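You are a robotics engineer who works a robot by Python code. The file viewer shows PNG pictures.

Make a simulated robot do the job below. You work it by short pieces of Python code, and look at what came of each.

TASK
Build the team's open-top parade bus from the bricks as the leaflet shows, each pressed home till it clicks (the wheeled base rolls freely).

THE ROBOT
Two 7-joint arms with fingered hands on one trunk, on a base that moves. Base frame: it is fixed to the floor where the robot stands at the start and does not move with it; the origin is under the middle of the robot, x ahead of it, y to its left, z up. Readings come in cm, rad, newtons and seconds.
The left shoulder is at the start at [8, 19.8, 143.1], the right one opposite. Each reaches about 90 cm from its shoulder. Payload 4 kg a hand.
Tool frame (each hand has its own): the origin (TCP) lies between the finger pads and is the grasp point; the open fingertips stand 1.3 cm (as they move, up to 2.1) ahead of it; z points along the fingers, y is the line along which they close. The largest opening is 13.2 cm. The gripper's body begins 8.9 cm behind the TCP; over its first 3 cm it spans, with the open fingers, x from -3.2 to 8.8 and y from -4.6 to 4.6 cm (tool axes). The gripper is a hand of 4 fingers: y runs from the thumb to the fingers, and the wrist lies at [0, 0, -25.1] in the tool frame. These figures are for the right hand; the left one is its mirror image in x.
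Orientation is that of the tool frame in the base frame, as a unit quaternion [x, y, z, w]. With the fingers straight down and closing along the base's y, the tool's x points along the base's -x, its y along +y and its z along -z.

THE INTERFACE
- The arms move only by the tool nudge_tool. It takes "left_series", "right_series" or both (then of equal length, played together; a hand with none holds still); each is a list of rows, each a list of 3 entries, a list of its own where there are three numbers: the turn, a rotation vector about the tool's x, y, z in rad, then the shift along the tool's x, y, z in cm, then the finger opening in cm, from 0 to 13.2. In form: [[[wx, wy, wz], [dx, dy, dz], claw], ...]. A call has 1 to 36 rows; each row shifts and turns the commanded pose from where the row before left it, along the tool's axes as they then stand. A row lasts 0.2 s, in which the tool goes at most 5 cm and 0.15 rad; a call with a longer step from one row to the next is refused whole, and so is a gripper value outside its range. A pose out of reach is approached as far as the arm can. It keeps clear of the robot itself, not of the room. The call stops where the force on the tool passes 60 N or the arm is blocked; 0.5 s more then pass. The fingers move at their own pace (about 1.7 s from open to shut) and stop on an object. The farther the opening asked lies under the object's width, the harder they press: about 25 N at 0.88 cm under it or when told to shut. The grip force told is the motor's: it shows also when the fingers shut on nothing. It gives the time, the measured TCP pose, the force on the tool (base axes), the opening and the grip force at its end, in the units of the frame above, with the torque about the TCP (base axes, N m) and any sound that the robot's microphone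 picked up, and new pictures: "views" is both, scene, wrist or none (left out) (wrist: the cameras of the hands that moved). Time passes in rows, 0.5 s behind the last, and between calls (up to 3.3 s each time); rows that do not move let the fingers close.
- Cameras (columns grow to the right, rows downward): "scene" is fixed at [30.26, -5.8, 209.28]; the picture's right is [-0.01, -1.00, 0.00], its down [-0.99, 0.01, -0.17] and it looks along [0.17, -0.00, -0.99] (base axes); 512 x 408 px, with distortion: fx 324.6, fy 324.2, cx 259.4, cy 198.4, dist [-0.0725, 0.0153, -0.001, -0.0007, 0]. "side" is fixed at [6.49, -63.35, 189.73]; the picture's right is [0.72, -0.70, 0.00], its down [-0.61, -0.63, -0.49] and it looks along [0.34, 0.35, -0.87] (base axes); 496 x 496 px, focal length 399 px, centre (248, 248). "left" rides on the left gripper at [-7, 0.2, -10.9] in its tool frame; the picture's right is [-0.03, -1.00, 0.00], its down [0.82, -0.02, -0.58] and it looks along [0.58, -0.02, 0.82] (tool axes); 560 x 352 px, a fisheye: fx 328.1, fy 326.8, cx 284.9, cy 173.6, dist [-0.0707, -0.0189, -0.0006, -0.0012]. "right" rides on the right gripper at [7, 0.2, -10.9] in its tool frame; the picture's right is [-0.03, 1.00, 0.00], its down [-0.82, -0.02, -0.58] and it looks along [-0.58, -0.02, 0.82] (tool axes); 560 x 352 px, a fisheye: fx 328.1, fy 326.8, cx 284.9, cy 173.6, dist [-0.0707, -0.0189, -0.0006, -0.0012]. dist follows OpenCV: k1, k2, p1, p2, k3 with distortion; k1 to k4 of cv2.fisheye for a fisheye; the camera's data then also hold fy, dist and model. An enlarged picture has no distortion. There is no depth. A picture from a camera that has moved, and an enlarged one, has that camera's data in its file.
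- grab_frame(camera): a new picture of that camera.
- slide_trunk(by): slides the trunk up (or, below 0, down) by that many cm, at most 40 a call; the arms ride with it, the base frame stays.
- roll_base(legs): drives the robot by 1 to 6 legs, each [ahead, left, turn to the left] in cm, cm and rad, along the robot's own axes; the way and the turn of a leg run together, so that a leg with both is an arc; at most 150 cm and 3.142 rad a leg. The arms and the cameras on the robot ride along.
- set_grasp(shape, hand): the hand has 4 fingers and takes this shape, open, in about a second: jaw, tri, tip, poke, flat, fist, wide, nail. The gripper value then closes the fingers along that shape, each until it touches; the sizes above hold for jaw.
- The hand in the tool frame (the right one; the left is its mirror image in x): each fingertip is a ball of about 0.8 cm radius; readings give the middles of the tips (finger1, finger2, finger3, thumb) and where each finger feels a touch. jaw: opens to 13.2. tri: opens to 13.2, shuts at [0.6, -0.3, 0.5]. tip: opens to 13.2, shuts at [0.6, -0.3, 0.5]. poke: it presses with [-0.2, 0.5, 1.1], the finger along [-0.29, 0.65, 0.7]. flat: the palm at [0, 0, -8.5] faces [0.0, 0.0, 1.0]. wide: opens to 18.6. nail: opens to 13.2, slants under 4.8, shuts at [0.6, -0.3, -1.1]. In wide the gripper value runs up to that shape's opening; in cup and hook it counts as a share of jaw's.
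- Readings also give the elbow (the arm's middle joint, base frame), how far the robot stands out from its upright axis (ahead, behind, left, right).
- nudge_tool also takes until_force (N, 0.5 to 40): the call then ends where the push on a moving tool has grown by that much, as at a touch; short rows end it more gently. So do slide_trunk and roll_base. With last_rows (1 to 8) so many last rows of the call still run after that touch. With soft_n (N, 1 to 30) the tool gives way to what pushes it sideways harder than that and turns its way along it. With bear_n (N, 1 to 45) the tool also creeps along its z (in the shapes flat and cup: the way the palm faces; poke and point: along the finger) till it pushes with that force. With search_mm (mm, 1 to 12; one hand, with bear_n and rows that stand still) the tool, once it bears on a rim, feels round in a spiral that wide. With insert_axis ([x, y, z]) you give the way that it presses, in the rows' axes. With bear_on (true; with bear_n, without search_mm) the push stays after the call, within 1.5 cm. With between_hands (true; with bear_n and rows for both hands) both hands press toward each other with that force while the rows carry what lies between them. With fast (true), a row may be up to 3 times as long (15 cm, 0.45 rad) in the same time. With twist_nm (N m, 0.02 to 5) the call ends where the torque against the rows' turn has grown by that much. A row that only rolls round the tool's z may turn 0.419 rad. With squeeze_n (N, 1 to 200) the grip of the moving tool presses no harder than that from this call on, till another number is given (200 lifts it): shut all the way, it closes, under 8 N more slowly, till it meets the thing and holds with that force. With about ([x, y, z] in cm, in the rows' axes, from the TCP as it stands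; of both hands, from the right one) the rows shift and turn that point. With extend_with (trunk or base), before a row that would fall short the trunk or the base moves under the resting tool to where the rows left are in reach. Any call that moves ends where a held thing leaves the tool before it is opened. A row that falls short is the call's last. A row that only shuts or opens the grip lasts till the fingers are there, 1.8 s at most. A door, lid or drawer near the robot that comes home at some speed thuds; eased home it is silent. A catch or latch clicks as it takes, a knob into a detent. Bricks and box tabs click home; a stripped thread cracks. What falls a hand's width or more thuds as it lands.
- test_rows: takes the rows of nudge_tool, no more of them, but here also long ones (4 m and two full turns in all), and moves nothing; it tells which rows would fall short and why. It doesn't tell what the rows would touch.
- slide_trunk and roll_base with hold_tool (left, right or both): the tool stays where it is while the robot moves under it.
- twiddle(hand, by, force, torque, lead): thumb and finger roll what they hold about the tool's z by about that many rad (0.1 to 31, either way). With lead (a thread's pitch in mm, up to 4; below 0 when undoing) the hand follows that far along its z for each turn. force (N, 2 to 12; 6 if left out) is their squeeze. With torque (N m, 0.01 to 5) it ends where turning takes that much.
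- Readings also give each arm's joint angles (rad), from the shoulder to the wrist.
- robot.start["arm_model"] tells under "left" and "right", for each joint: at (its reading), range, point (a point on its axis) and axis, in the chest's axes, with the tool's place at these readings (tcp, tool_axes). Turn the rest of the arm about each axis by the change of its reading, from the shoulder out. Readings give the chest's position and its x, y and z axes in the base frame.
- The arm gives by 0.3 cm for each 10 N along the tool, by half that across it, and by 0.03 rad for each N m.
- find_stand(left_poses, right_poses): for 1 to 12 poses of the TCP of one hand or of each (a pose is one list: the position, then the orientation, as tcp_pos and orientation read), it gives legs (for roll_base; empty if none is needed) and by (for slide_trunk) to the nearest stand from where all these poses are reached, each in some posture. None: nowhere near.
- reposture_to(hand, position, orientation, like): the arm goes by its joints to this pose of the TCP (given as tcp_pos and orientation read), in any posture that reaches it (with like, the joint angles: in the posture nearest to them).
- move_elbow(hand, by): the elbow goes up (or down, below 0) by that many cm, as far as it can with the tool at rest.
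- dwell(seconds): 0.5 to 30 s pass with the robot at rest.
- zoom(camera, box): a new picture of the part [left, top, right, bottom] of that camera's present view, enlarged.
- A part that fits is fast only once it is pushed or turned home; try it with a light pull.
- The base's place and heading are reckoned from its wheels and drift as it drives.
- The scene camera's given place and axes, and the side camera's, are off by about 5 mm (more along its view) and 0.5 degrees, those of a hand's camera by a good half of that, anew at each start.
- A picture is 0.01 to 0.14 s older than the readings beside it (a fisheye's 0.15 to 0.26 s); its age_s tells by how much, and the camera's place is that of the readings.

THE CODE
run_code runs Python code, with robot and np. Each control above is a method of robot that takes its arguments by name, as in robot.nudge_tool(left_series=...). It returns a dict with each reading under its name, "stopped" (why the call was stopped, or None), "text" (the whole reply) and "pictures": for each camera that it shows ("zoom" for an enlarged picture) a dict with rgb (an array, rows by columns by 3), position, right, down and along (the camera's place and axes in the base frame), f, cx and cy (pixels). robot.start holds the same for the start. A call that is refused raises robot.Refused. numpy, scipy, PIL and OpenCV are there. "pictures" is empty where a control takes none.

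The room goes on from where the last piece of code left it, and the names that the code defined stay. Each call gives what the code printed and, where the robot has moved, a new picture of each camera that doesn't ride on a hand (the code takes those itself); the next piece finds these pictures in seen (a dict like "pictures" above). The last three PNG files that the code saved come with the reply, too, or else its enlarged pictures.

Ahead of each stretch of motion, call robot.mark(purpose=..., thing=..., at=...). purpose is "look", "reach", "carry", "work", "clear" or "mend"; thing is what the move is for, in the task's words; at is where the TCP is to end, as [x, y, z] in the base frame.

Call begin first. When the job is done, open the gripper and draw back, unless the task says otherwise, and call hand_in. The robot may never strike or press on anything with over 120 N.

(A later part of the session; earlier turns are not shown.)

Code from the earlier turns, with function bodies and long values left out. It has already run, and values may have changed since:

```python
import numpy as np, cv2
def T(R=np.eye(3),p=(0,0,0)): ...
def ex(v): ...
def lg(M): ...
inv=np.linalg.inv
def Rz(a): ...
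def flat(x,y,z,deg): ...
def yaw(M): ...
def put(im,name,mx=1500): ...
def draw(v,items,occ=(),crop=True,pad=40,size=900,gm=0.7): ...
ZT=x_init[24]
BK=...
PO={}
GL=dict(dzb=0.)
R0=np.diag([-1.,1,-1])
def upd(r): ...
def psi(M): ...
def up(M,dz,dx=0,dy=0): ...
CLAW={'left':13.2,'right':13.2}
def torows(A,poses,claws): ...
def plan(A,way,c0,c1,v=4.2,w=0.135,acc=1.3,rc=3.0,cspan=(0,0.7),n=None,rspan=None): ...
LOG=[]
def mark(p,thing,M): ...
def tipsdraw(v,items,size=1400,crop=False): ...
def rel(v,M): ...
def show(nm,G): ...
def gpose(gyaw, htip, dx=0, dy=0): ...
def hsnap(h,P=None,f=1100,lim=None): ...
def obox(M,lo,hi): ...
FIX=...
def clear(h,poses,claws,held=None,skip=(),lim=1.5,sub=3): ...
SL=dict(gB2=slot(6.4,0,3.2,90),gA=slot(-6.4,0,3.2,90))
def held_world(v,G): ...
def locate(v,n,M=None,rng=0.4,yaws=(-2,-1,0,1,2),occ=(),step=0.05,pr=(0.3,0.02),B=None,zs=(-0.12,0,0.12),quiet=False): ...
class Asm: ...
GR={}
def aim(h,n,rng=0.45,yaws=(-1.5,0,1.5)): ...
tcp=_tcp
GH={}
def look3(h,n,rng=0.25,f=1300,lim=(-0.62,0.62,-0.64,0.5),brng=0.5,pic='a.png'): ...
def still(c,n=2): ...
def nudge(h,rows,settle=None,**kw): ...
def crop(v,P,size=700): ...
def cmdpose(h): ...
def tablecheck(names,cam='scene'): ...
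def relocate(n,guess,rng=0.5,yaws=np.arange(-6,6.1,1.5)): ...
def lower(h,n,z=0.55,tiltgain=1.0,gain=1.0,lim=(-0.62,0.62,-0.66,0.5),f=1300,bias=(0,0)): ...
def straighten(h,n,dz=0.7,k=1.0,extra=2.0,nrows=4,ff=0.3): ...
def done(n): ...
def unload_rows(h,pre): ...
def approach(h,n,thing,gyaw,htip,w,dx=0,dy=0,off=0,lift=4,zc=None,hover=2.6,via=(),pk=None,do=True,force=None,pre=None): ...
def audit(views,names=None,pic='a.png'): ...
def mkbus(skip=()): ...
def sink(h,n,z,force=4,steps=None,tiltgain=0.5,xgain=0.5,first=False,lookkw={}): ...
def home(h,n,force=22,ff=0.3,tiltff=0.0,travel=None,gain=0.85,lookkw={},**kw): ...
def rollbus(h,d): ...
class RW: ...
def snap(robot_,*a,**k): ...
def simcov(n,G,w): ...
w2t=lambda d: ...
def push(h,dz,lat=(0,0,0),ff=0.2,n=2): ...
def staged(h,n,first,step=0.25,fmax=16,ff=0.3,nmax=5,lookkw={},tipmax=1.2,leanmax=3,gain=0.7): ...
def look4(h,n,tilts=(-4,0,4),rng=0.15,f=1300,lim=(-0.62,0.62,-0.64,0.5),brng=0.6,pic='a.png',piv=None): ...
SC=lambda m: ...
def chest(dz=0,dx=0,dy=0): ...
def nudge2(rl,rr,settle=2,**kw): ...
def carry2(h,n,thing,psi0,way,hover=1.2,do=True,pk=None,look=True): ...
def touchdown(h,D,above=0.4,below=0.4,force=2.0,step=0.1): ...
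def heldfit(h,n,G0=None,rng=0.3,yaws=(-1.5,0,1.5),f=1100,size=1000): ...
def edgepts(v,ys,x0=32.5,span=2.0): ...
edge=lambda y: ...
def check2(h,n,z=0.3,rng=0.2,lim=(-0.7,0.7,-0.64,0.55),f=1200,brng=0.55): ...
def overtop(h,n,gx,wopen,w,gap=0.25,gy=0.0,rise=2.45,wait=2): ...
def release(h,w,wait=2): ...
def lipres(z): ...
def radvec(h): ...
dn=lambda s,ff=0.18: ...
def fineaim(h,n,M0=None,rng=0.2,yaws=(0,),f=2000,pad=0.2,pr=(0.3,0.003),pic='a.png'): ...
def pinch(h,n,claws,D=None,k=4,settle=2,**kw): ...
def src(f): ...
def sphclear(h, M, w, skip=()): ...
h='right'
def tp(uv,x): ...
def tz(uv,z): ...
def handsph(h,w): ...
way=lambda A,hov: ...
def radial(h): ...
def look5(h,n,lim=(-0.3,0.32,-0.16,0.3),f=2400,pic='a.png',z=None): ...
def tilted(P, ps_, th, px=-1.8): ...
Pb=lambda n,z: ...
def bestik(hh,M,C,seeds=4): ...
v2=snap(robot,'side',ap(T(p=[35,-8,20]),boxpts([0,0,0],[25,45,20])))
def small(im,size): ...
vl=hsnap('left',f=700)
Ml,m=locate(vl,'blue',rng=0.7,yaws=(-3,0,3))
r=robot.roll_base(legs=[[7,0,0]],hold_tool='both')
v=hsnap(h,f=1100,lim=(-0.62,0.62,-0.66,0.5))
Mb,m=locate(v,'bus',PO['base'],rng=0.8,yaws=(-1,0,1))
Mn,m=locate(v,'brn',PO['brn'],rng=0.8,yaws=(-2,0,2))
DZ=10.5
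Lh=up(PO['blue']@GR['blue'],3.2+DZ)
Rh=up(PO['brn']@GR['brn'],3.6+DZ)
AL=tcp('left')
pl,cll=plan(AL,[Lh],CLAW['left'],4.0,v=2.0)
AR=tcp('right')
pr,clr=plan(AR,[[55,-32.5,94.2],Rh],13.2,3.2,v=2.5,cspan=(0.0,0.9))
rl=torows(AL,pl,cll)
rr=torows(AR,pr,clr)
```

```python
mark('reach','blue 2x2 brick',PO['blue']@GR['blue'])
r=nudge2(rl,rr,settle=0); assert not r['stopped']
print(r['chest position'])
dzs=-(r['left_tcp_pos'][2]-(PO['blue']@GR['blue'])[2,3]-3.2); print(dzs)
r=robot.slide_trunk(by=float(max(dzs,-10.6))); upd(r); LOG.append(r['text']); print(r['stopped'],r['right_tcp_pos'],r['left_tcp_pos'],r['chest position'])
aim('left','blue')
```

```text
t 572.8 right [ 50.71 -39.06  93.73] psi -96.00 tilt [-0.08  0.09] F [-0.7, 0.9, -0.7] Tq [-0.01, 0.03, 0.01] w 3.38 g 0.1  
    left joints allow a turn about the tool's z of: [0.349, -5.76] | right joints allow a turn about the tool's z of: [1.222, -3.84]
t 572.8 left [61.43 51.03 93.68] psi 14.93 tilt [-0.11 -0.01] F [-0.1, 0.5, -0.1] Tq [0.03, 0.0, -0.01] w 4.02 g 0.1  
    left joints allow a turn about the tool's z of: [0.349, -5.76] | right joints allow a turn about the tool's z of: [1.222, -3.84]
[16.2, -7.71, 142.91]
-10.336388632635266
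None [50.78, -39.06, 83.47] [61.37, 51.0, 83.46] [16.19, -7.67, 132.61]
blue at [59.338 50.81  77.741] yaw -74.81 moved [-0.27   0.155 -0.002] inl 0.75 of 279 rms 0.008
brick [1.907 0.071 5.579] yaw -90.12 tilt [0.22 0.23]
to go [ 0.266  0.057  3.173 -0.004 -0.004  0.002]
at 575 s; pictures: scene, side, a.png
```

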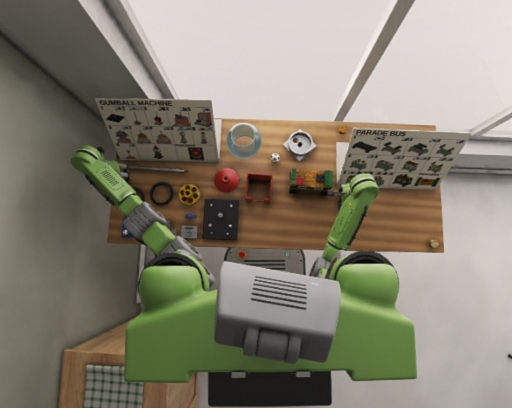

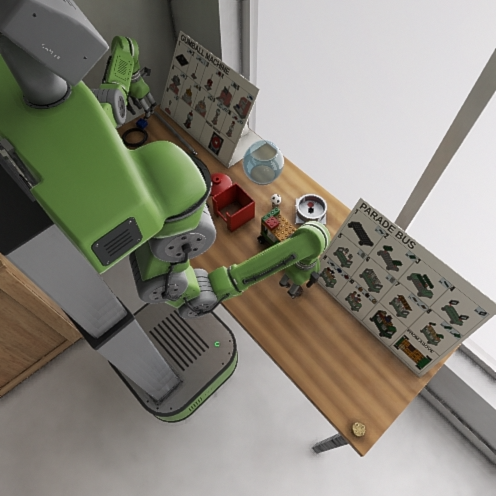

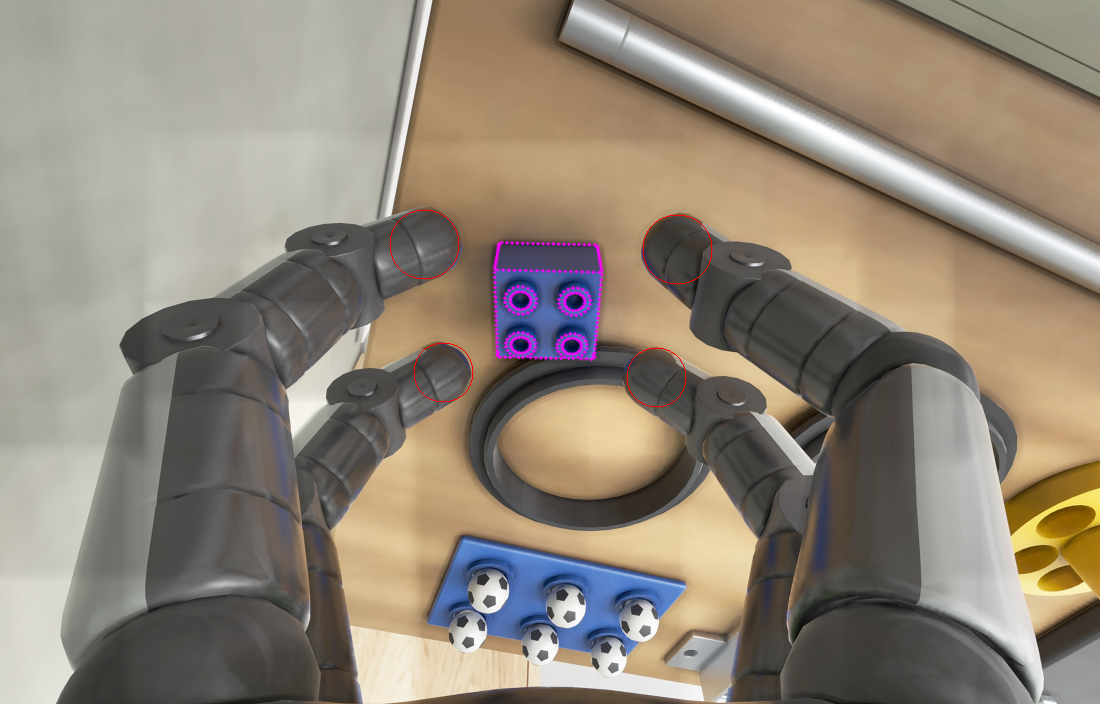

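```python
h='left'; GL['thing']='blue 2x2 brick'
G0=GL['D']@inv(GR['blue']); GR['blue']=gpose(90,1.75)@T(p=[-1.75,0,0]); GL['D']=G0@GR['blue']
fineaim(h,'blue',pic='b.png')
d=lg(GL['D']); d[3:5]=0; mark('reach','blue 2x2 brick',tcp(h)@ex(d))
v,M=pinch(h,'blue',[3.2,2.6,2.0,1.2],D=ex(d),k=5)
```

```text
blue at [59.355 50.806 77.753] yaw -74.73 moved [ 0.016 -0.005  0.012] inl 0.79 of 279 rms 0.007
G [1.892 0.062 5.567] yaw -90.05 tilt [0.39 0.06]
to go [ 0.158  0.058  3.305 -0.001 -0.007  0.001]
t 582.8 left [61.13 51.07 80.08] psi 15.51 tilt [-0.02  0.11] F [-0.1, -0.9, -0.1] Tq [-0.01, 0.0, 0.01] w 2.23 g 25.4  
    left_mean force: [0.0, -0.03, 0.0] | left_touch: [-, [1.78, 1.5, 0.38], [1.81, -1.59, 0.29], -] | right_mean force: [0.12, 0.0, 0.02] | left joints allow a turn about the tool's z of: [0.349, -5.76]
[[-1.81, 0.04, -0.27], [1.8, 1.99, 0.46], [1.85, -2.12, 0.41], [-1.78, -0.9, -0.02]]
blue at [59.485 50.721 77.893] yaw -74.71 moved [-0.017  0.018  0.187] inl 0.81 of 206 rms 0.007
held [1.762 0.022 2.063] yaw -90.11 tilt [-0.13  0.47]
at 587 s; pictures: scene, side, b.png, a.png
```

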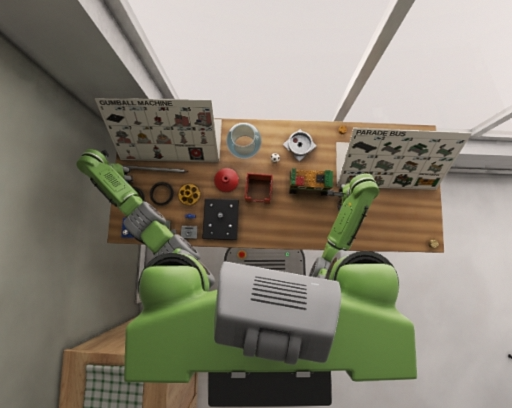

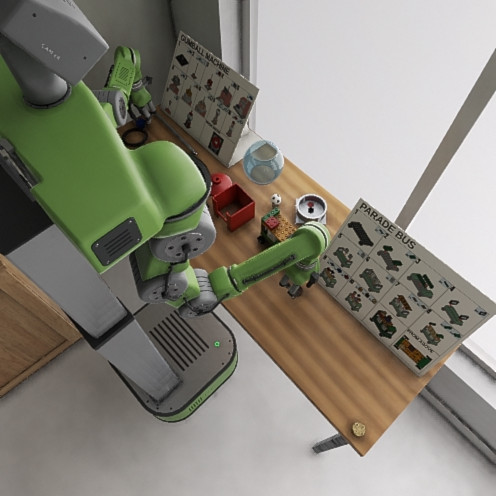

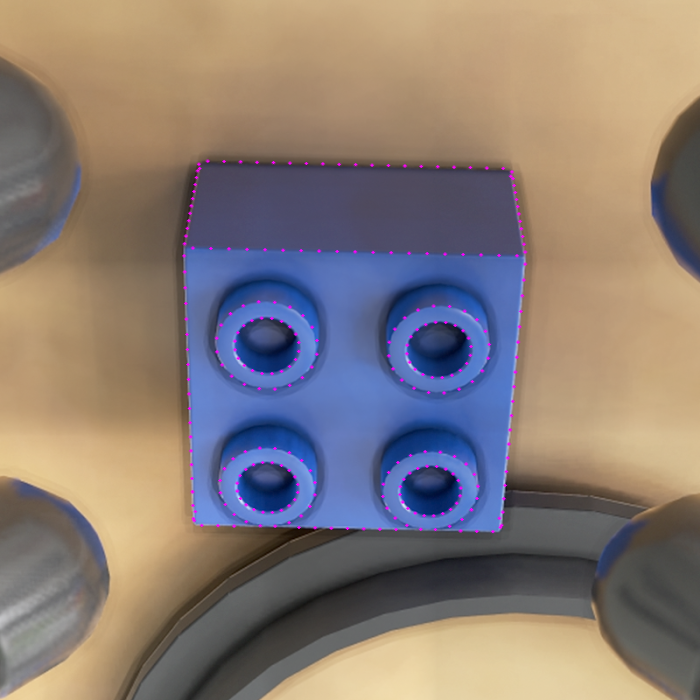

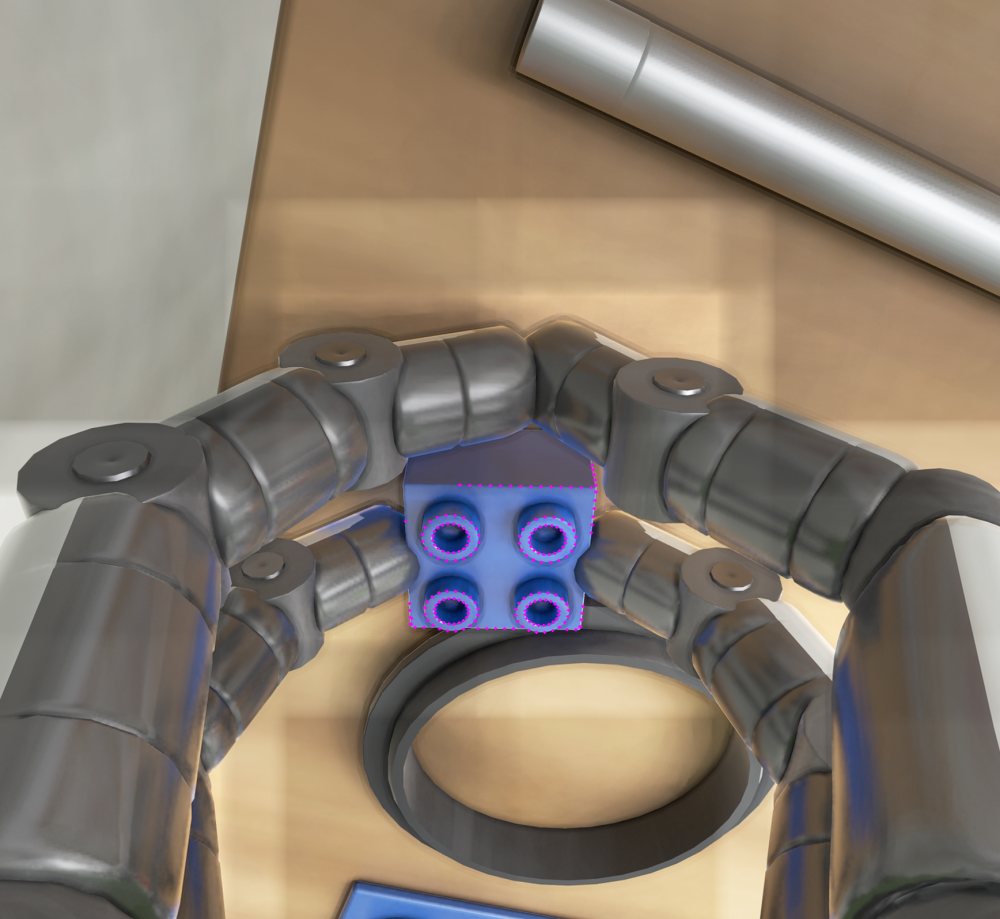

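```python
FIX['gum leaflet']=obox(T(p=[0,0,0]),[67,10,77.7],[84,56,92]); FIX['gum leaflet top']=obox(T(p=[0,0,0]),[74,10,92],[86,56,105])
GL['w']=2.5
way=lambda A,hov:[T(p=[0.3,0.1,4.5])@A,[60.5,42,92],[60,15,95.5],[61.5,-14,95.5],[hov[0,3]+0.3,hov[1,3]+0.3,93.5],T(p=[0.25,-0.25,0])@hov]
carry2(h,'blue','blue 2x2 brick',-3.9,way,hover=1.3,do=False,pk=dict(v=4.2,rspan=(0.15,0.8)))
print(SL['blue'])
```

```text
rows 25 psi -4 way {'gum leaflet': (-2.16, 0, 50), 'bus:red': (0.36, 23, 56), 'bus:red^': (0.71, 23, 56), 'bus:p44^': (0.88, 24, 56), 'bus:p46^': (0.88, 24, 68)}
at seat {'bus:p44^': (0.1, 1, 33), 'bus:p46^': (0.14, 1, 22), 'bus:blk': (0.25, 1, 22), 'bus:g14^': (0.3, 1, 36), 'bus:blk^': (0.32, 1, 23), 'bus:g14': (0.33, 1, 36), 'bus:p44': (0.52, 1, 33), 'bus:p46': (0.56, 1, 22), 'bus:red': (0.72, 1, 34), 'bus:w2^': (0.79, 1, 33), 'bus:red^': (0.98, 1, 35)}
[[ 61.2  51.1  80.6  15.5]
 [ 61.3  51.1  82.   15.5]
 [ 61.3  50.7  84.2  15.5]
 [ 61.1  48.4  86.7  15.5]
 [ 60.8  45.3  89.2  15.5]
 [ 60.6  41.8  91.2  15.3]
 [ 60.4  37.9  92.5  14.4]
 [ 60.3  33.8  93.1  12.8]
 [ 60.3  29.8  93.6  11.1]
 [ 60.2  25.7  94.1   9.3]
 [ 60.1  21.7  94.6   7.5]
 [ 60.1  17.6  95.1   5.8]
 [ 60.1  13.6  95.4   4. ]
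 [ 60.3   9.5  95.5   2.3]
 [ 60.5   5.4  95.5   0.5]
 [ 60.7   1.3  95.5  -1.3]
 [ 60.9  -2.8  95.5  -2.8]
 [ 61.1  -6.8  95.5  -3.6]
 [ 61.4 -10.9  95.4  -3.8]
 [ 61.7 -15.   95.1  -3.8]
 [ 62.  -18.9  94.5  -3.8]
 [ 62.4 -22.1  93.7  -3.8]
 [ 62.6 -24.1  92.5  -3.8]
 [ 62.6 -24.5  91.2  -3.8]
 [ 62.6 -24.6  90.7  -3.8]]
[[ 1.   0.   0.  -1.6]
 [ 0.   1.   0.   1.6]
 [ 0.   0.   1.   9.6]
 [ 0.   0.   0.   1. ]]
at 589 s; pictures: scene, side
```

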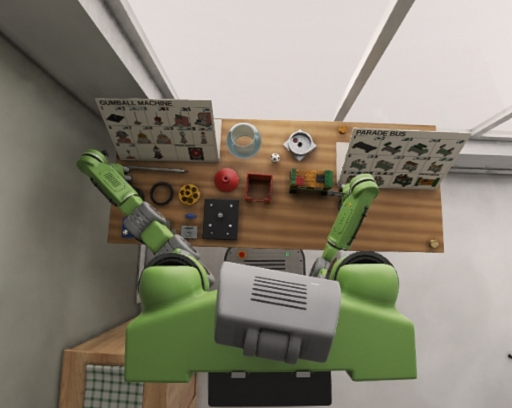

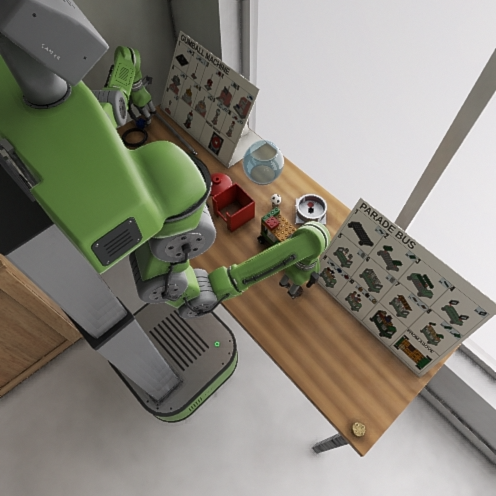

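```python
FIX['gum leaflet']=obox(T(p=[0,0,0]),[69,10,77.7],[84,56,84]); FIX['gum leaflet top']=obox(T(p=[0,0,0]),[73,10,84],[86,56,105])
r=carry2(h,'blue','blue 2x2 brick',-3.9,way,hover=1.3,do=True,pk=dict(v=4.2,rspan=(0.15,0.8)))
LKL=dict(lim=(-0.7,0.7,-0.55,0.55),f=1200)
look3(h,'blue',brng=0.7,**LKL)
```

```text
rows 25 psi -4 way {'bus:red': (0.36, 23, 56), 'bus:red^': (0.71, 23, 56), 'bus:p44^': (0.88, 24, 56), 'bus:p46^': (0.88, 24, 68)}
at seat {'bus:p44^': (0.1, 1, 33), 'bus:p46^': (0.14, 1, 22), 'bus:blk': (0.25, 1, 22), 'bus:g14^': (0.3, 1, 36), 'bus:blk^': (0.32, 1, 23), 'bus:g14': (0.33, 1, 36), 'bus:p44': (0.52, 1, 33), 'bus:p46': (0.56, 1, 22), 'bus:red': (0.72, 1, 34), 'bus:w2^': (0.79, 1, 33), 'bus:red^': (0.98, 1, 35)}
t 597.3 left [ 62.23 -24.52  90.6 ] psi -4.01 tilt [ 0.11 -0.12] F [0.1, 0.0, 0.4] Tq [0.01, -0.01, 0.01] w 2.23 g 24.8  
    left_mean force: [0.01, 0.38, -0.31] | left_touch: [-, [1.79, 1.54, 0.39], [1.81, -1.67, 0.41], -] | right_mean force: [0.23, -0.18, 0.04] | left joints allow a turn about the tool's z of: [1.396, -4.887]
[[-1.81, 0.04, -0.27], [1.8, 1.99, 0.46], [1.85, -2.12, 0.41], [-1.78, -0.9, -0.02]] None
blue at [ 60.42  -24.326  88.506] yaw -93.95 moved [ 0.059  0.001 -0.009] inl 0.74 of 204 rms 0.008
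bus at [ 58.89  -25.886  77.856] yaw -93.91 moved [ 0.034 -0.167  0.112] inl 0.51 of 940 rms 0.009
held [1.704 0.027 2.072] yaw -90.15 tilt [0.15 0.37]
>>> in slot frame [-0.022 -0.202  1.059] [ 0.23  0.46 -0.03]  bus tilt [-0.12 -0.21]
at 600 s; pictures: scene, side, a.png
```

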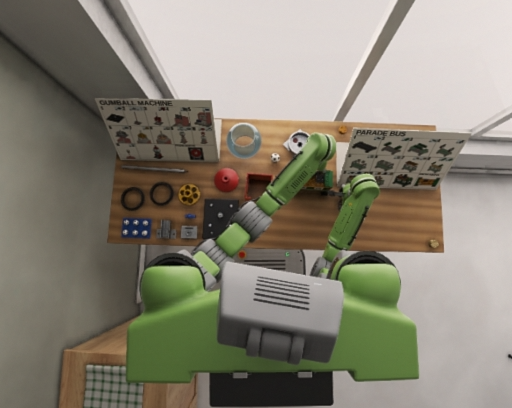

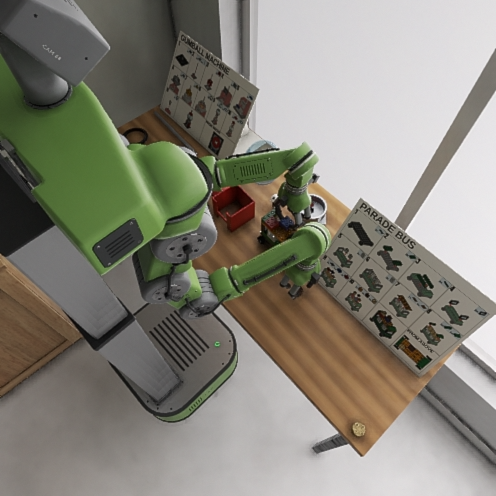

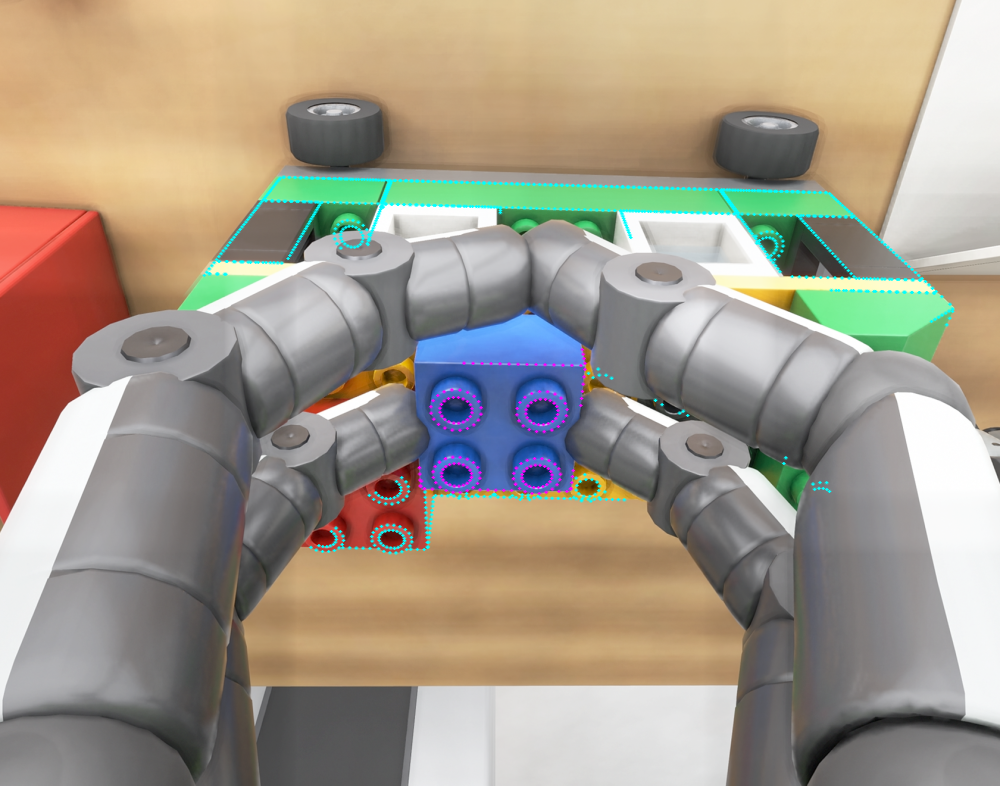

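```python
mark('carry','blue 2x2 brick',up(tcp(h),-0.5))
lower(h,'blue',z=0.58,bias=(0.02,0.02),**LKL)
def sharp(h,n,lim,f=2400,pic='b.png',size=1000):
    v=hsnap(h,f=f,lim=lim)
    Mh,m1=locate(v,n,held_world(v,GH[n]),rng=0.1,step=0.05,yaws=(0,),pr=(0.3,0.03),quiet=True)
    Mb,m2=locate(v,'bus',GL['look'][2],occ=[(BK[n],Mh)],rng=0.1,yaws=(0,),pr=(0.3,0.003))
    E=lg(inv(Mb@SL[n])@Mh); print('>>> sharp',E[:3],np.degrees(E[3:]).round(2)); GL['E5']=E
    put(draw(v,[(BK[n],Mh),(BK['bus'],Mb)],crop=False,size=size),pic)
sharp(h,'blue',(-0.32,0.32,-0.15,0.28))
```

```text
move [-0.229 -0.025  0.486  0.008  0.004 -0.001]
t 601.9 left [ 62.51 -24.61  90.16] psi -4.24 tilt [ 0.57 -0.14] F [-0.4, -0.2, -0.5] Tq [0.02, -0.02, -0.02] w 2.23 g 25.0  
    left_mean force: [-0.15, -0.36, -0.13] | left_touch: [-, [1.76, 1.52, 0.37], [1.78, -1.61, 0.39], -] | right_mean force: [-0.24, 0.07, -0.19] | left joints allow a turn about the tool's z of: [1.396, -4.887]
blue at [ 60.814 -24.381  87.95 ] yaw -94.28 moved [-0.011 -0.005 -0.005] inl 0.74 of 204 rms 0.009
bus at [ 59.001 -25.744  77.784] yaw -93.91 moved [ 0.145 -0.025  0.04 ] inl 0.62 of 902 rms 0.008
held [1.714 0.021 2.077] yaw -90.09 tilt [-0.02  0.24]
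>>> in slot frame [0.114 0.104 0.567] [-0.03 -0.33 -0.37]  bus tilt [-0.07  0.01]
bus at [ 59.064 -25.753  77.789] yaw -93.90 moved [ 0.063 -0.009  0.005] inl 0.77 of 313 rms 0.008
>>> sharp [0.109 0.082 0.536] [-0.34 -0.13 -0.47]
at 610 s; pictures: scene, side, a.png, b.png
```

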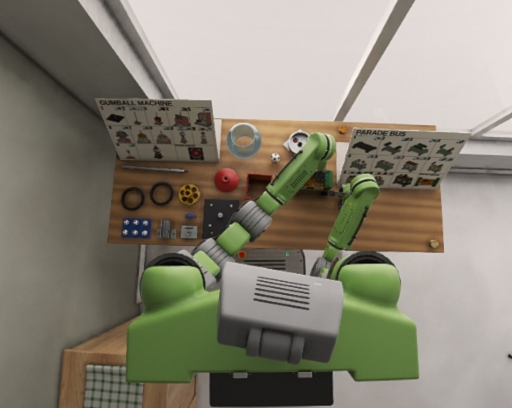

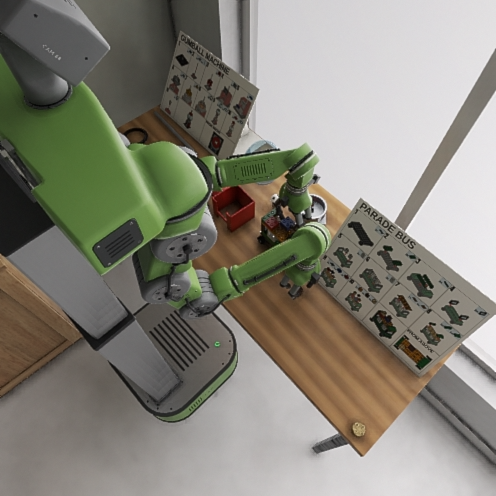

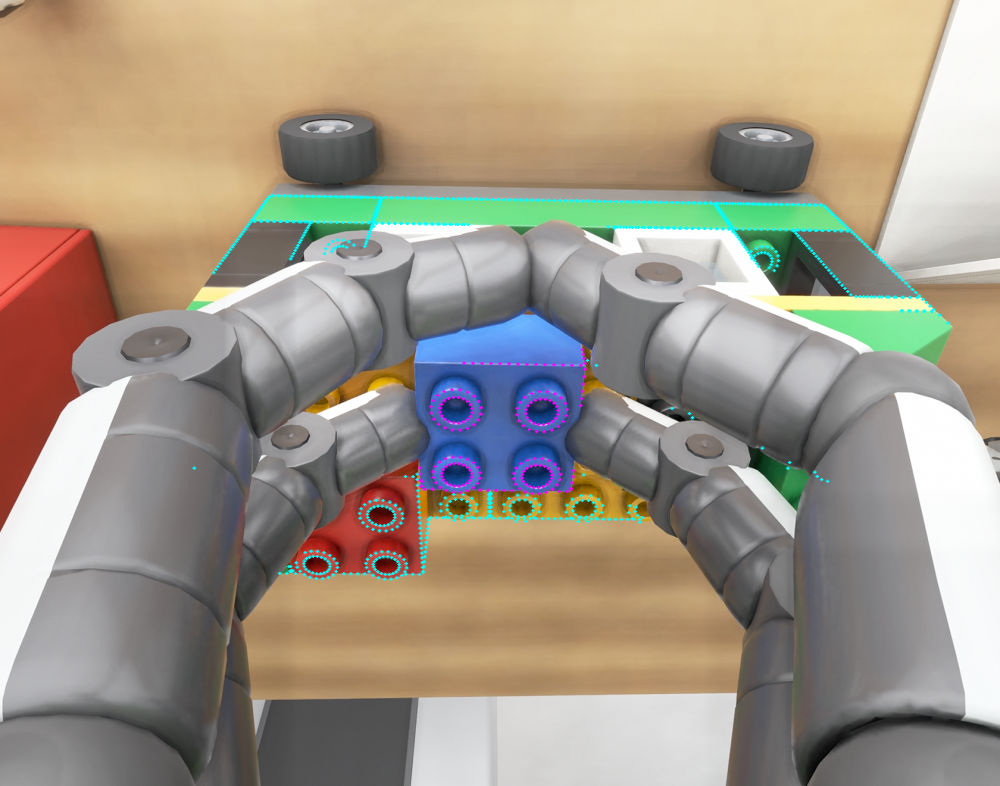

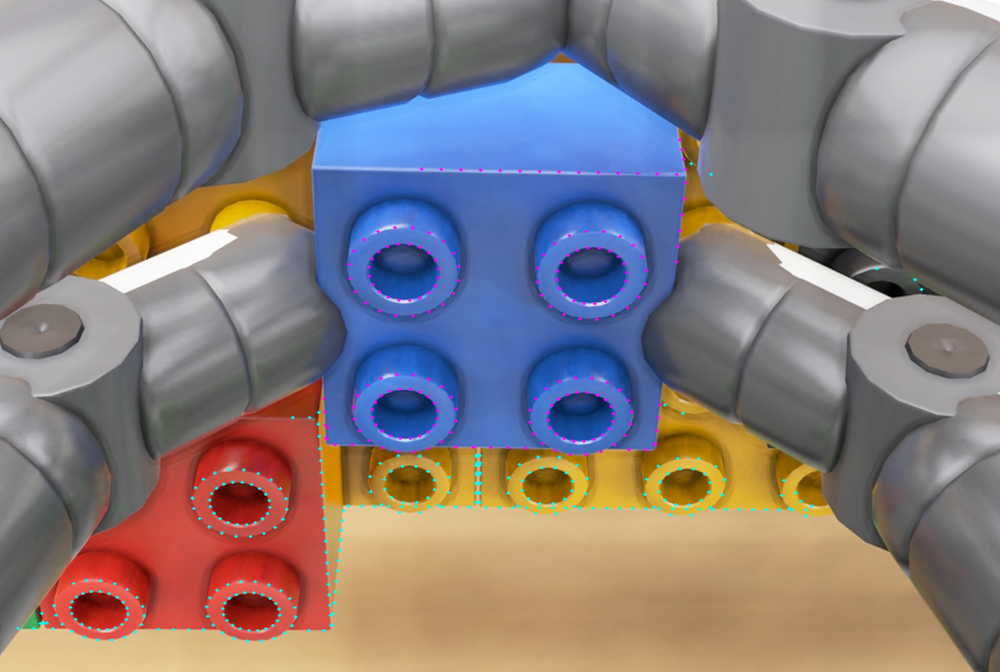

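```python
lower(h,'blue',z=0.5,gain=0.85,tiltgain=0.0,bias=(0.01,0.01),**LKL)
sharp(h,'blue',(-0.32,0.32,-0.15,0.28))
```

```text
move [ 0.08   0.098  0.066 -0.    -0.    -0.005]
t 612.4 left [ 62.45 -24.45  90.12] psi -3.78 tilt [ 1.03 -0.15] F [-0.3, 0.6, 0.9] Tq [0.02, -0.04, 0.01] w 2.23 g 25.1  
    left_mean force: [-0.21, 0.36, -0.06] | left_touch: [-, [1.73, 1.53, 0.46], [1.92, -1.54, 0.44], -] | right_mean force: [0.14, 0.32, 0.36] | left joints allow a turn about the tool's z of: [1.396, -4.887]
blue at [ 60.739 -24.183  87.897] yaw -93.93 moved [0.006 0.004 0.007] inl 0.73 of 204 rms 0.009
bus at [ 58.99  -25.662  77.826] yaw -93.97 moved [0.134 0.057 0.082] inl 0.60 of 907 rms 0.009
held [1.708 0.026 2.07 ] yaw -90.14 tilt [-0.01  0.34]
>>> in slot frame [0.01  0.043 0.472] [-0.15 -0.51  0.04]  bus tilt [ 0.   -0.04]
bus at [ 59.051 -25.676  77.858] yaw -93.99 moved [ 0.061 -0.014  0.032] inl 0.75 of 316 rms 0.008
>>> sharp [0.005 0.009 0.43 ] [-0.45 -0.4   0.  ]
at 620 s; pictures: scene, side, a.png, b.png
```

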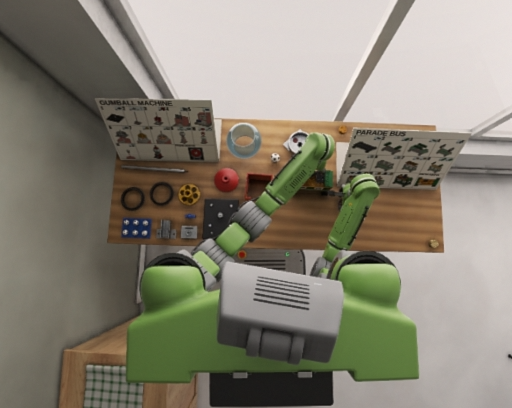

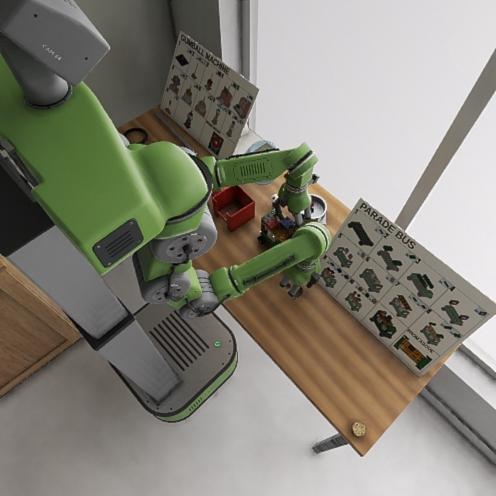

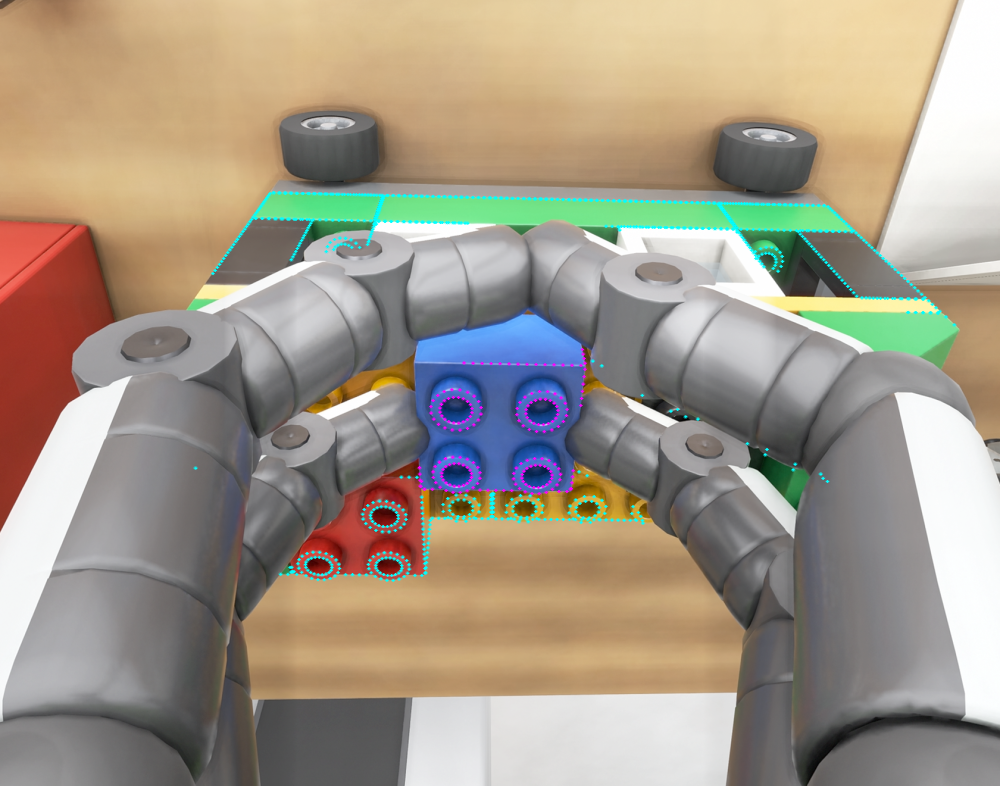

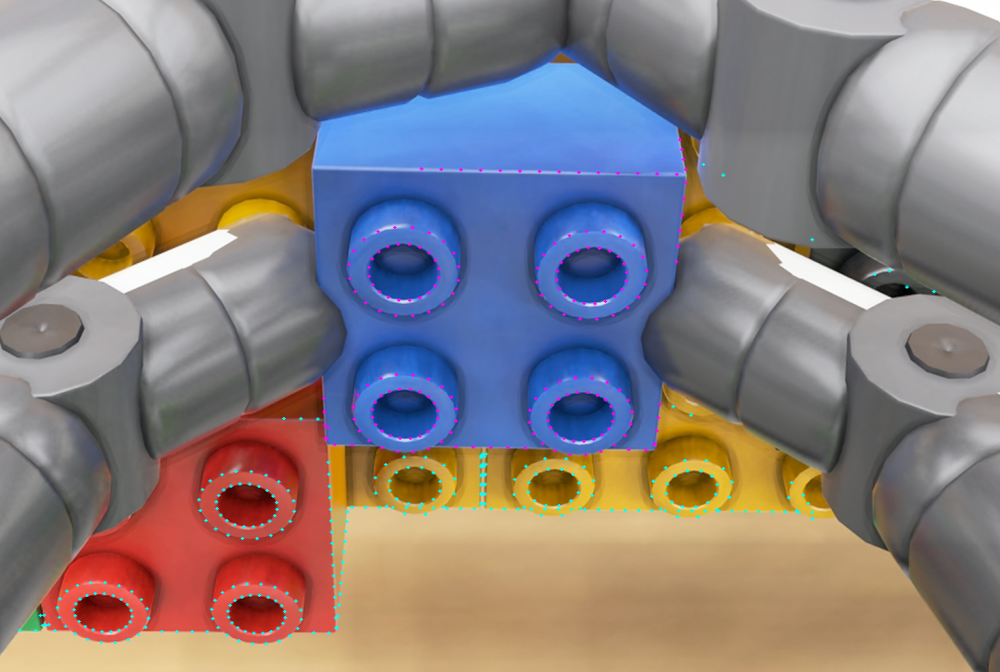

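```python
GL['E'][:2]=0
staged(h,'blue',0.42,step=0.3,fmax=15,ff=0.22,lookkw=LKL,nmax=4)
```

```text
t 621.4 left [ 62.39 -24.47  89.92] psi -3.78 tilt [ 1.03 -0.15] F [0.2, -0.1, 4.2] Tq [0.06, 0.09, -0.03] w 2.25 g 24.8  
    left_mean force: [0.64, -0.43, 3.97] | left_touch: [-, [1.79, 1.5, 0.35], [1.71, -1.59, 0.39], -] | right_mean force: [0.09, 0.01, 0.21] | left joints allow a turn about the tool's z of: [1.396, -4.712]
blue at [ 60.759 -24.363  87.738] yaw -94.18 moved [ 0.036 -0.003  0.057] inl 0.74 of 206 rms 0.008
bus at [ 59.036 -25.844  77.82 ] yaw -94.03 moved [ 0.18  -0.125  0.077] inl 0.63 of 914 rms 0.008
held [1.672 0.024 2.013] yaw -90.35 tilt [0.99 0.53]
>>> in slot frame [0.006 0.011 0.319] [ 0.85 -0.44 -0.15]  bus tilt [-0.02 -0.02]
t 626.9 left [ 62.47 -24.51  89.85] psi -3.78 tilt [ 1.03 -0.03] F [-0.2, -0.5, 7.6] Tq [-0.02, 0.16, 0.0] w 2.26 g 25.3  
    left_mean force: [0.67, 0.23, 8.03] | left_touch: [-, [1.84, 1.5, 0.4], [1.76, -1.59, 0.43], -] | right_mean force: [-0.04, 0.14, -0.1] | left joints allow a turn about the tool's z of: [1.396, -4.712]
blue at [ 60.69  -24.231  87.663] yaw -94.13 moved [ 0.004 -0.001  0.043] inl 0.75 of 206 rms 0.008
bus at [ 58.963 -25.704  77.781] yaw -94.02 moved [0.107 0.015 0.037] inl 0.63 of 915 rms 0.008
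held [1.668 0.023 1.97 ] yaw -90.31 tilt [1.05 0.58]
>>> in slot frame [0.002 0.012 0.282] [ 0.93 -0.48 -0.1 ]  bus tilt [-0.04  0.04]
t 632.6 left [ 62.32 -24.42  89.62] psi -3.78 tilt [ 1.03 -0.03] F [-1.0, -0.5, 10.9] Tq [0.0, 0.18, -0.02] w 2.26 g 24.8  
    left_mean force: [-0.93, -0.06, 10.51] | left_touch: [-, [1.82, 1.62, 0.33], [1.79, -1.62, 0.45], -] | right_mean force: [0.03, -0.08, 0.43] | left joints allow a turn about the tool's z of: [1.396, -4.712]
blue at [ 60.746 -24.228  87.605] yaw -94.17 moved [0.032 0.001 0.055] inl 0.76 of 209 rms 0.008
bus at [ 59.013 -25.699  77.81 ] yaw -94.04 moved [0.157 0.021 0.067] inl 0.63 of 918 rms 0.008
held [1.637 0.025 1.915] yaw -90.31 tilt [2.04 0.64]
>>> in slot frame [-0.     0.025  0.193] [ 1.9  -0.5  -0.12]  bus tilt [-0.    0.07]
t 638.2 left [ 62.42 -24.39  89.48] psi -3.78 tilt [ 1.15 -0.04] F [1.3, 0.8, 12.5] Tq [0.05, 0.21, 0.03] w 2.25 g 24.9  
    left_mean force: [1.35, -0.35, 12.19] | left_touch: [-, [1.87, 1.51, 0.46], [1.75, -1.62, 0.37], -] | right_mean force: [0.12, 0.11, 0.16] | left joints allow a turn about the tool's z of: [1.396, -4.712]
blue at [ 60.817 -24.175  87.446] yaw -94.09 moved [-0.005  0.002  0.019] inl 0.78 of 208 rms 0.008
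bus at [ 59.104 -25.649  77.808] yaw -93.93 moved [0.248 0.071 0.065] inl 0.64 of 915 rms 0.008
held [1.642 0.026 1.896] yaw -90.32 tilt [1.38 1.26]
>>> in slot frame [0.    0.02  0.034] [ 1.28  0.09 -0.15]  bus tilt [0.07 0.07]
no click
at 641 s; pictures: scene, side, a.png
```

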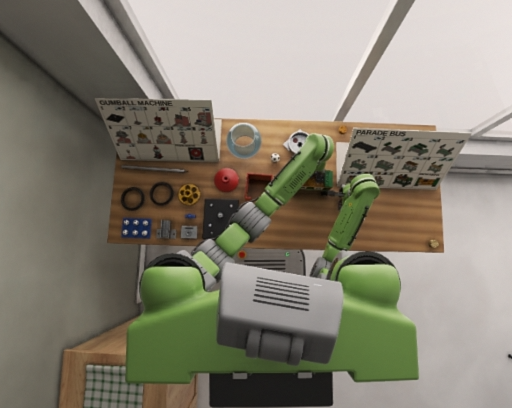

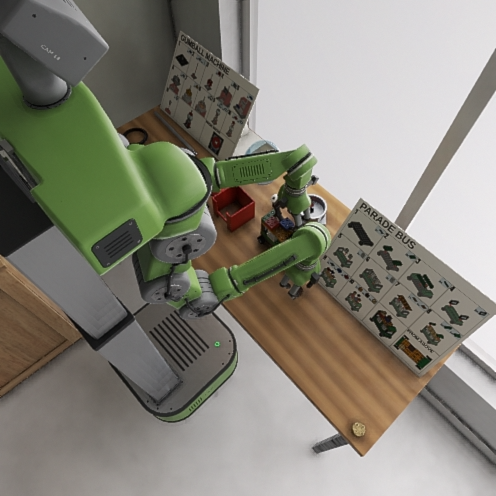

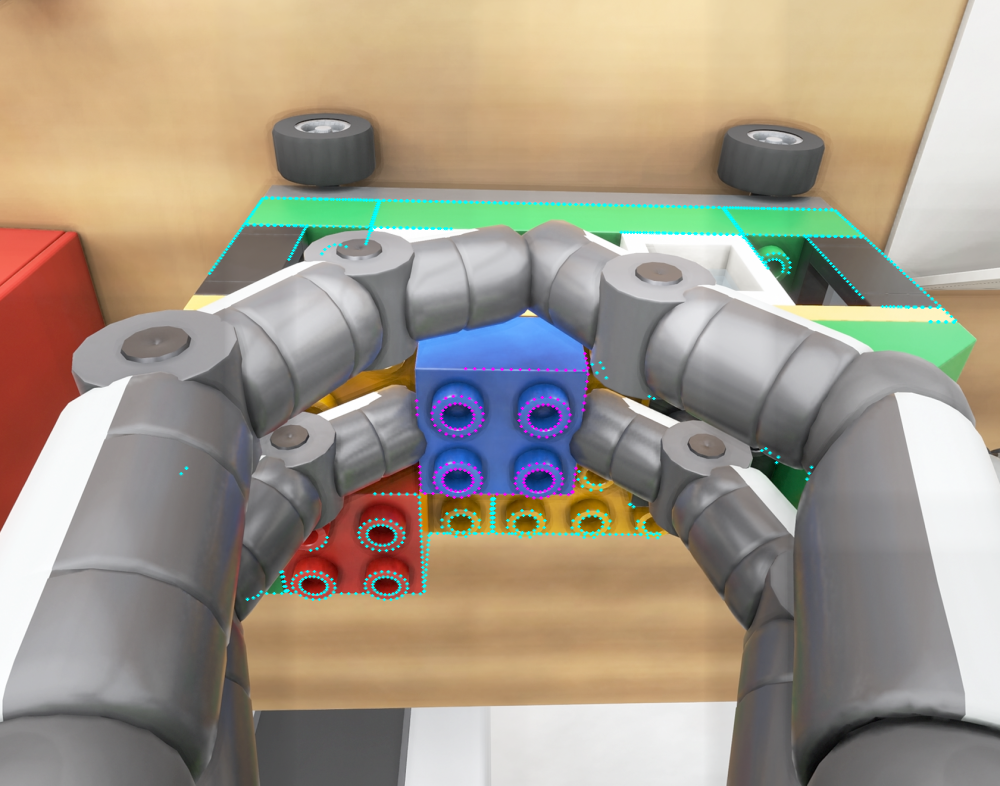

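```python
r,ck,F=push(h,0.25,ff=0.1); print(ck,F)
look3(h,'blue',rng=0.2,**LKL)
```

```text
t 644.1 left [ 62.4  -24.46  89.45] psi -3.78 tilt [ 1.37 -0.16] F [1.6, 0.2, 15.2] Tq [0.03, 0.3, -0.03] w 2.26 g 25.2  
    left_mean force: [1.74, -0.5, 14.74] | left_touch: [-, [1.72, 1.45, 0.29], [1.84, -1.53, 0.35], -] | right_mean force: [0.09, 0.3, 0.02] | left joints allow a turn about the tool's z of: [1.396, -4.712] | heard: click
True 14.74
blue at [ 60.764 -24.266  87.416] yaw -94.09 moved [-0.021 -0.009  0.042] inl 0.78 of 208 rms 0.008
bus at [ 59.038 -25.757  77.799] yaw -94.01 moved [ 0.182 -0.038  0.056] inl 0.62 of 904 rms 0.009
held [1.662 0.015 1.854] yaw -90.24 tilt [0.35 1.36]
>>> in slot frame [0.001 0.027 0.017] [ 0.23  0.08 -0.08]  bus tilt [ 0.06 -0.05]
at 647 s; pictures: scene, side, a.png
```

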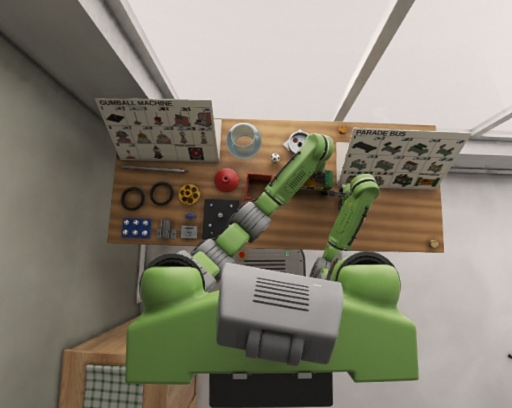

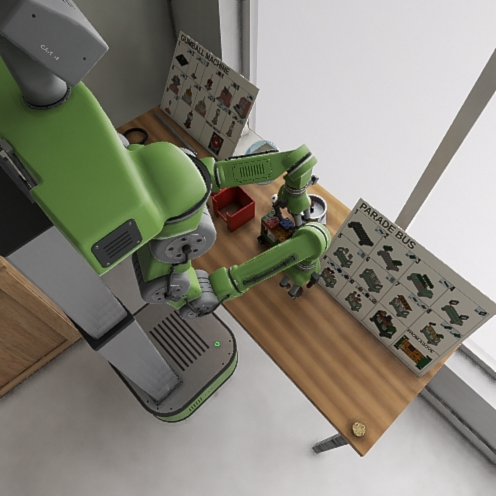

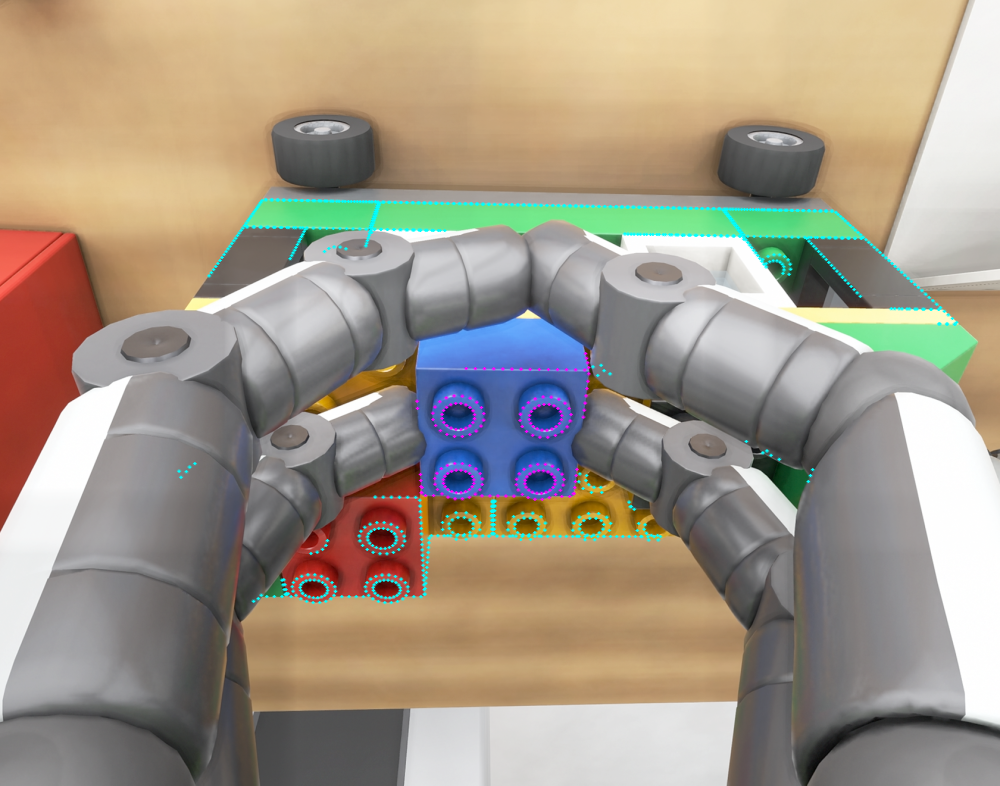

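```python
done('blue')
A=tcp(h); mark('clear','blue 2x2 brick',T(p=[50,10,99]))
r=nudge(h,unload_rows(h,None)+[[[0,0,0],[0,0,-0.24],CLAW[h]],[[0,0,0],[0,0,0],3.7]]+still(3.7,2),settle=0); print(r[h+'_fingertips']); assert not r['stopped']
A=tcp(h); plan.force=None
ps,cl=plan(A,[up(A,4.2),[60,-14,97],T(Rz(np.radians(0))@R0,[52,10,98])],3.7,6.0,v=4.2,cspan=(0.4,0.9))
print(len(ps),clear(h,ps[1:],cl[1:],lim=1.2)); rows=torows(A,ps,cl); t=robot.test_rows(left_series=rows)['text']; print(t[:200])
print(np.array([p[:3,3] for p in ps]).round(1)[:6])
```

```text
t 649.2 left [ 62.43 -24.36  89.46] psi -3.78 tilt [1.03 0.08] F [-0.8, 0.7, -0.4] Tq [0.01, 0.01, -0.01] w 3.73 g 0.1  
    left_mean force: [-0.35, -0.01, 0.34] | right_mean force: [0.16, -0.24, 0.44] | left joints allow a turn about the tool's z of: [1.396, -4.712]
[[-1.77, 2.62, 0.5], [1.72, 2.7, 0.46], [1.85, -2.72, 0.49], [-1.8, -2.7, 0.44]]
14 {'bus:blue^': (0.88, 0, 33), 'bus:blue': (0.93, 0, 33)}
every row is in reach
left fingertips at the last pose, as now bent (base frame): [[53.7, 12.5, 97.6], [50.1, 12.6, 97.6], [50.1, 7.2, 97.6], [53.7, 7.2, 97.6]]
[[ 62.4 -24.4  89.9]
 [ 62.4 -24.4  91.4]
 [ 62.2 -23.5  93.4]
 [ 61.5 -20.5  94.9]
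 [ 60.6 -16.7  96. ]
 [ 59.5 -12.8  96.8]]
at 649 s; pictures: scene, side
```

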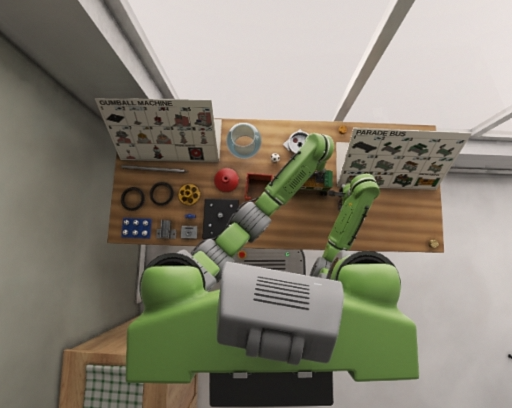

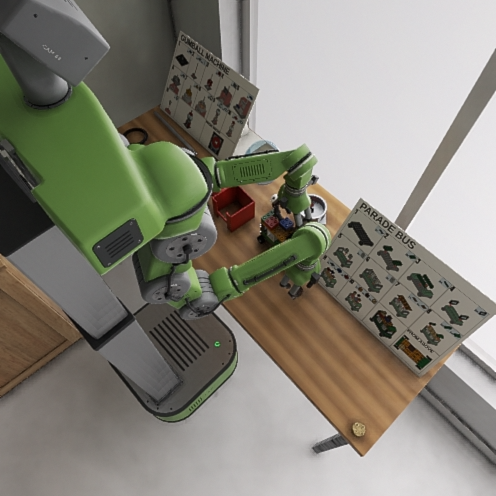

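```python
rl=rows
h='right'; GL['thing']='brown round brick'
GR['brn']=gpose(0,1.75)@T(p=[-0.15,0,0])
aim(h,'brn',yaws=(-3,0,3)); G=fineaim(h,'brn',pic='b.png',yaws=(-1,0,1))
```

```text
brn at [ 50.719 -39.103  77.687] yaw -96.09 moved [ 0.231 -0.011 -0.056] inl 0.70 of 226 rms 0.008
brick [0.198 0.098 5.675] yaw -0.09 tilt [0.12 0.37]
to go [ 0.033  0.093  3.426 -0.002  0.006  0.002]
brn at [ 50.713 -39.12   77.687] yaw -96.14 moved [-0.005 -0.017  0.   ] inl 0.70 of 226 rms 0.008
G [0.18  0.094 5.675] yaw -0.14 tilt [ 0.   -0.07]
to go [ 0.033  0.094  3.424 -0.    -0.001  0.002]
at 649 s; pictures: a.png, b.png
```

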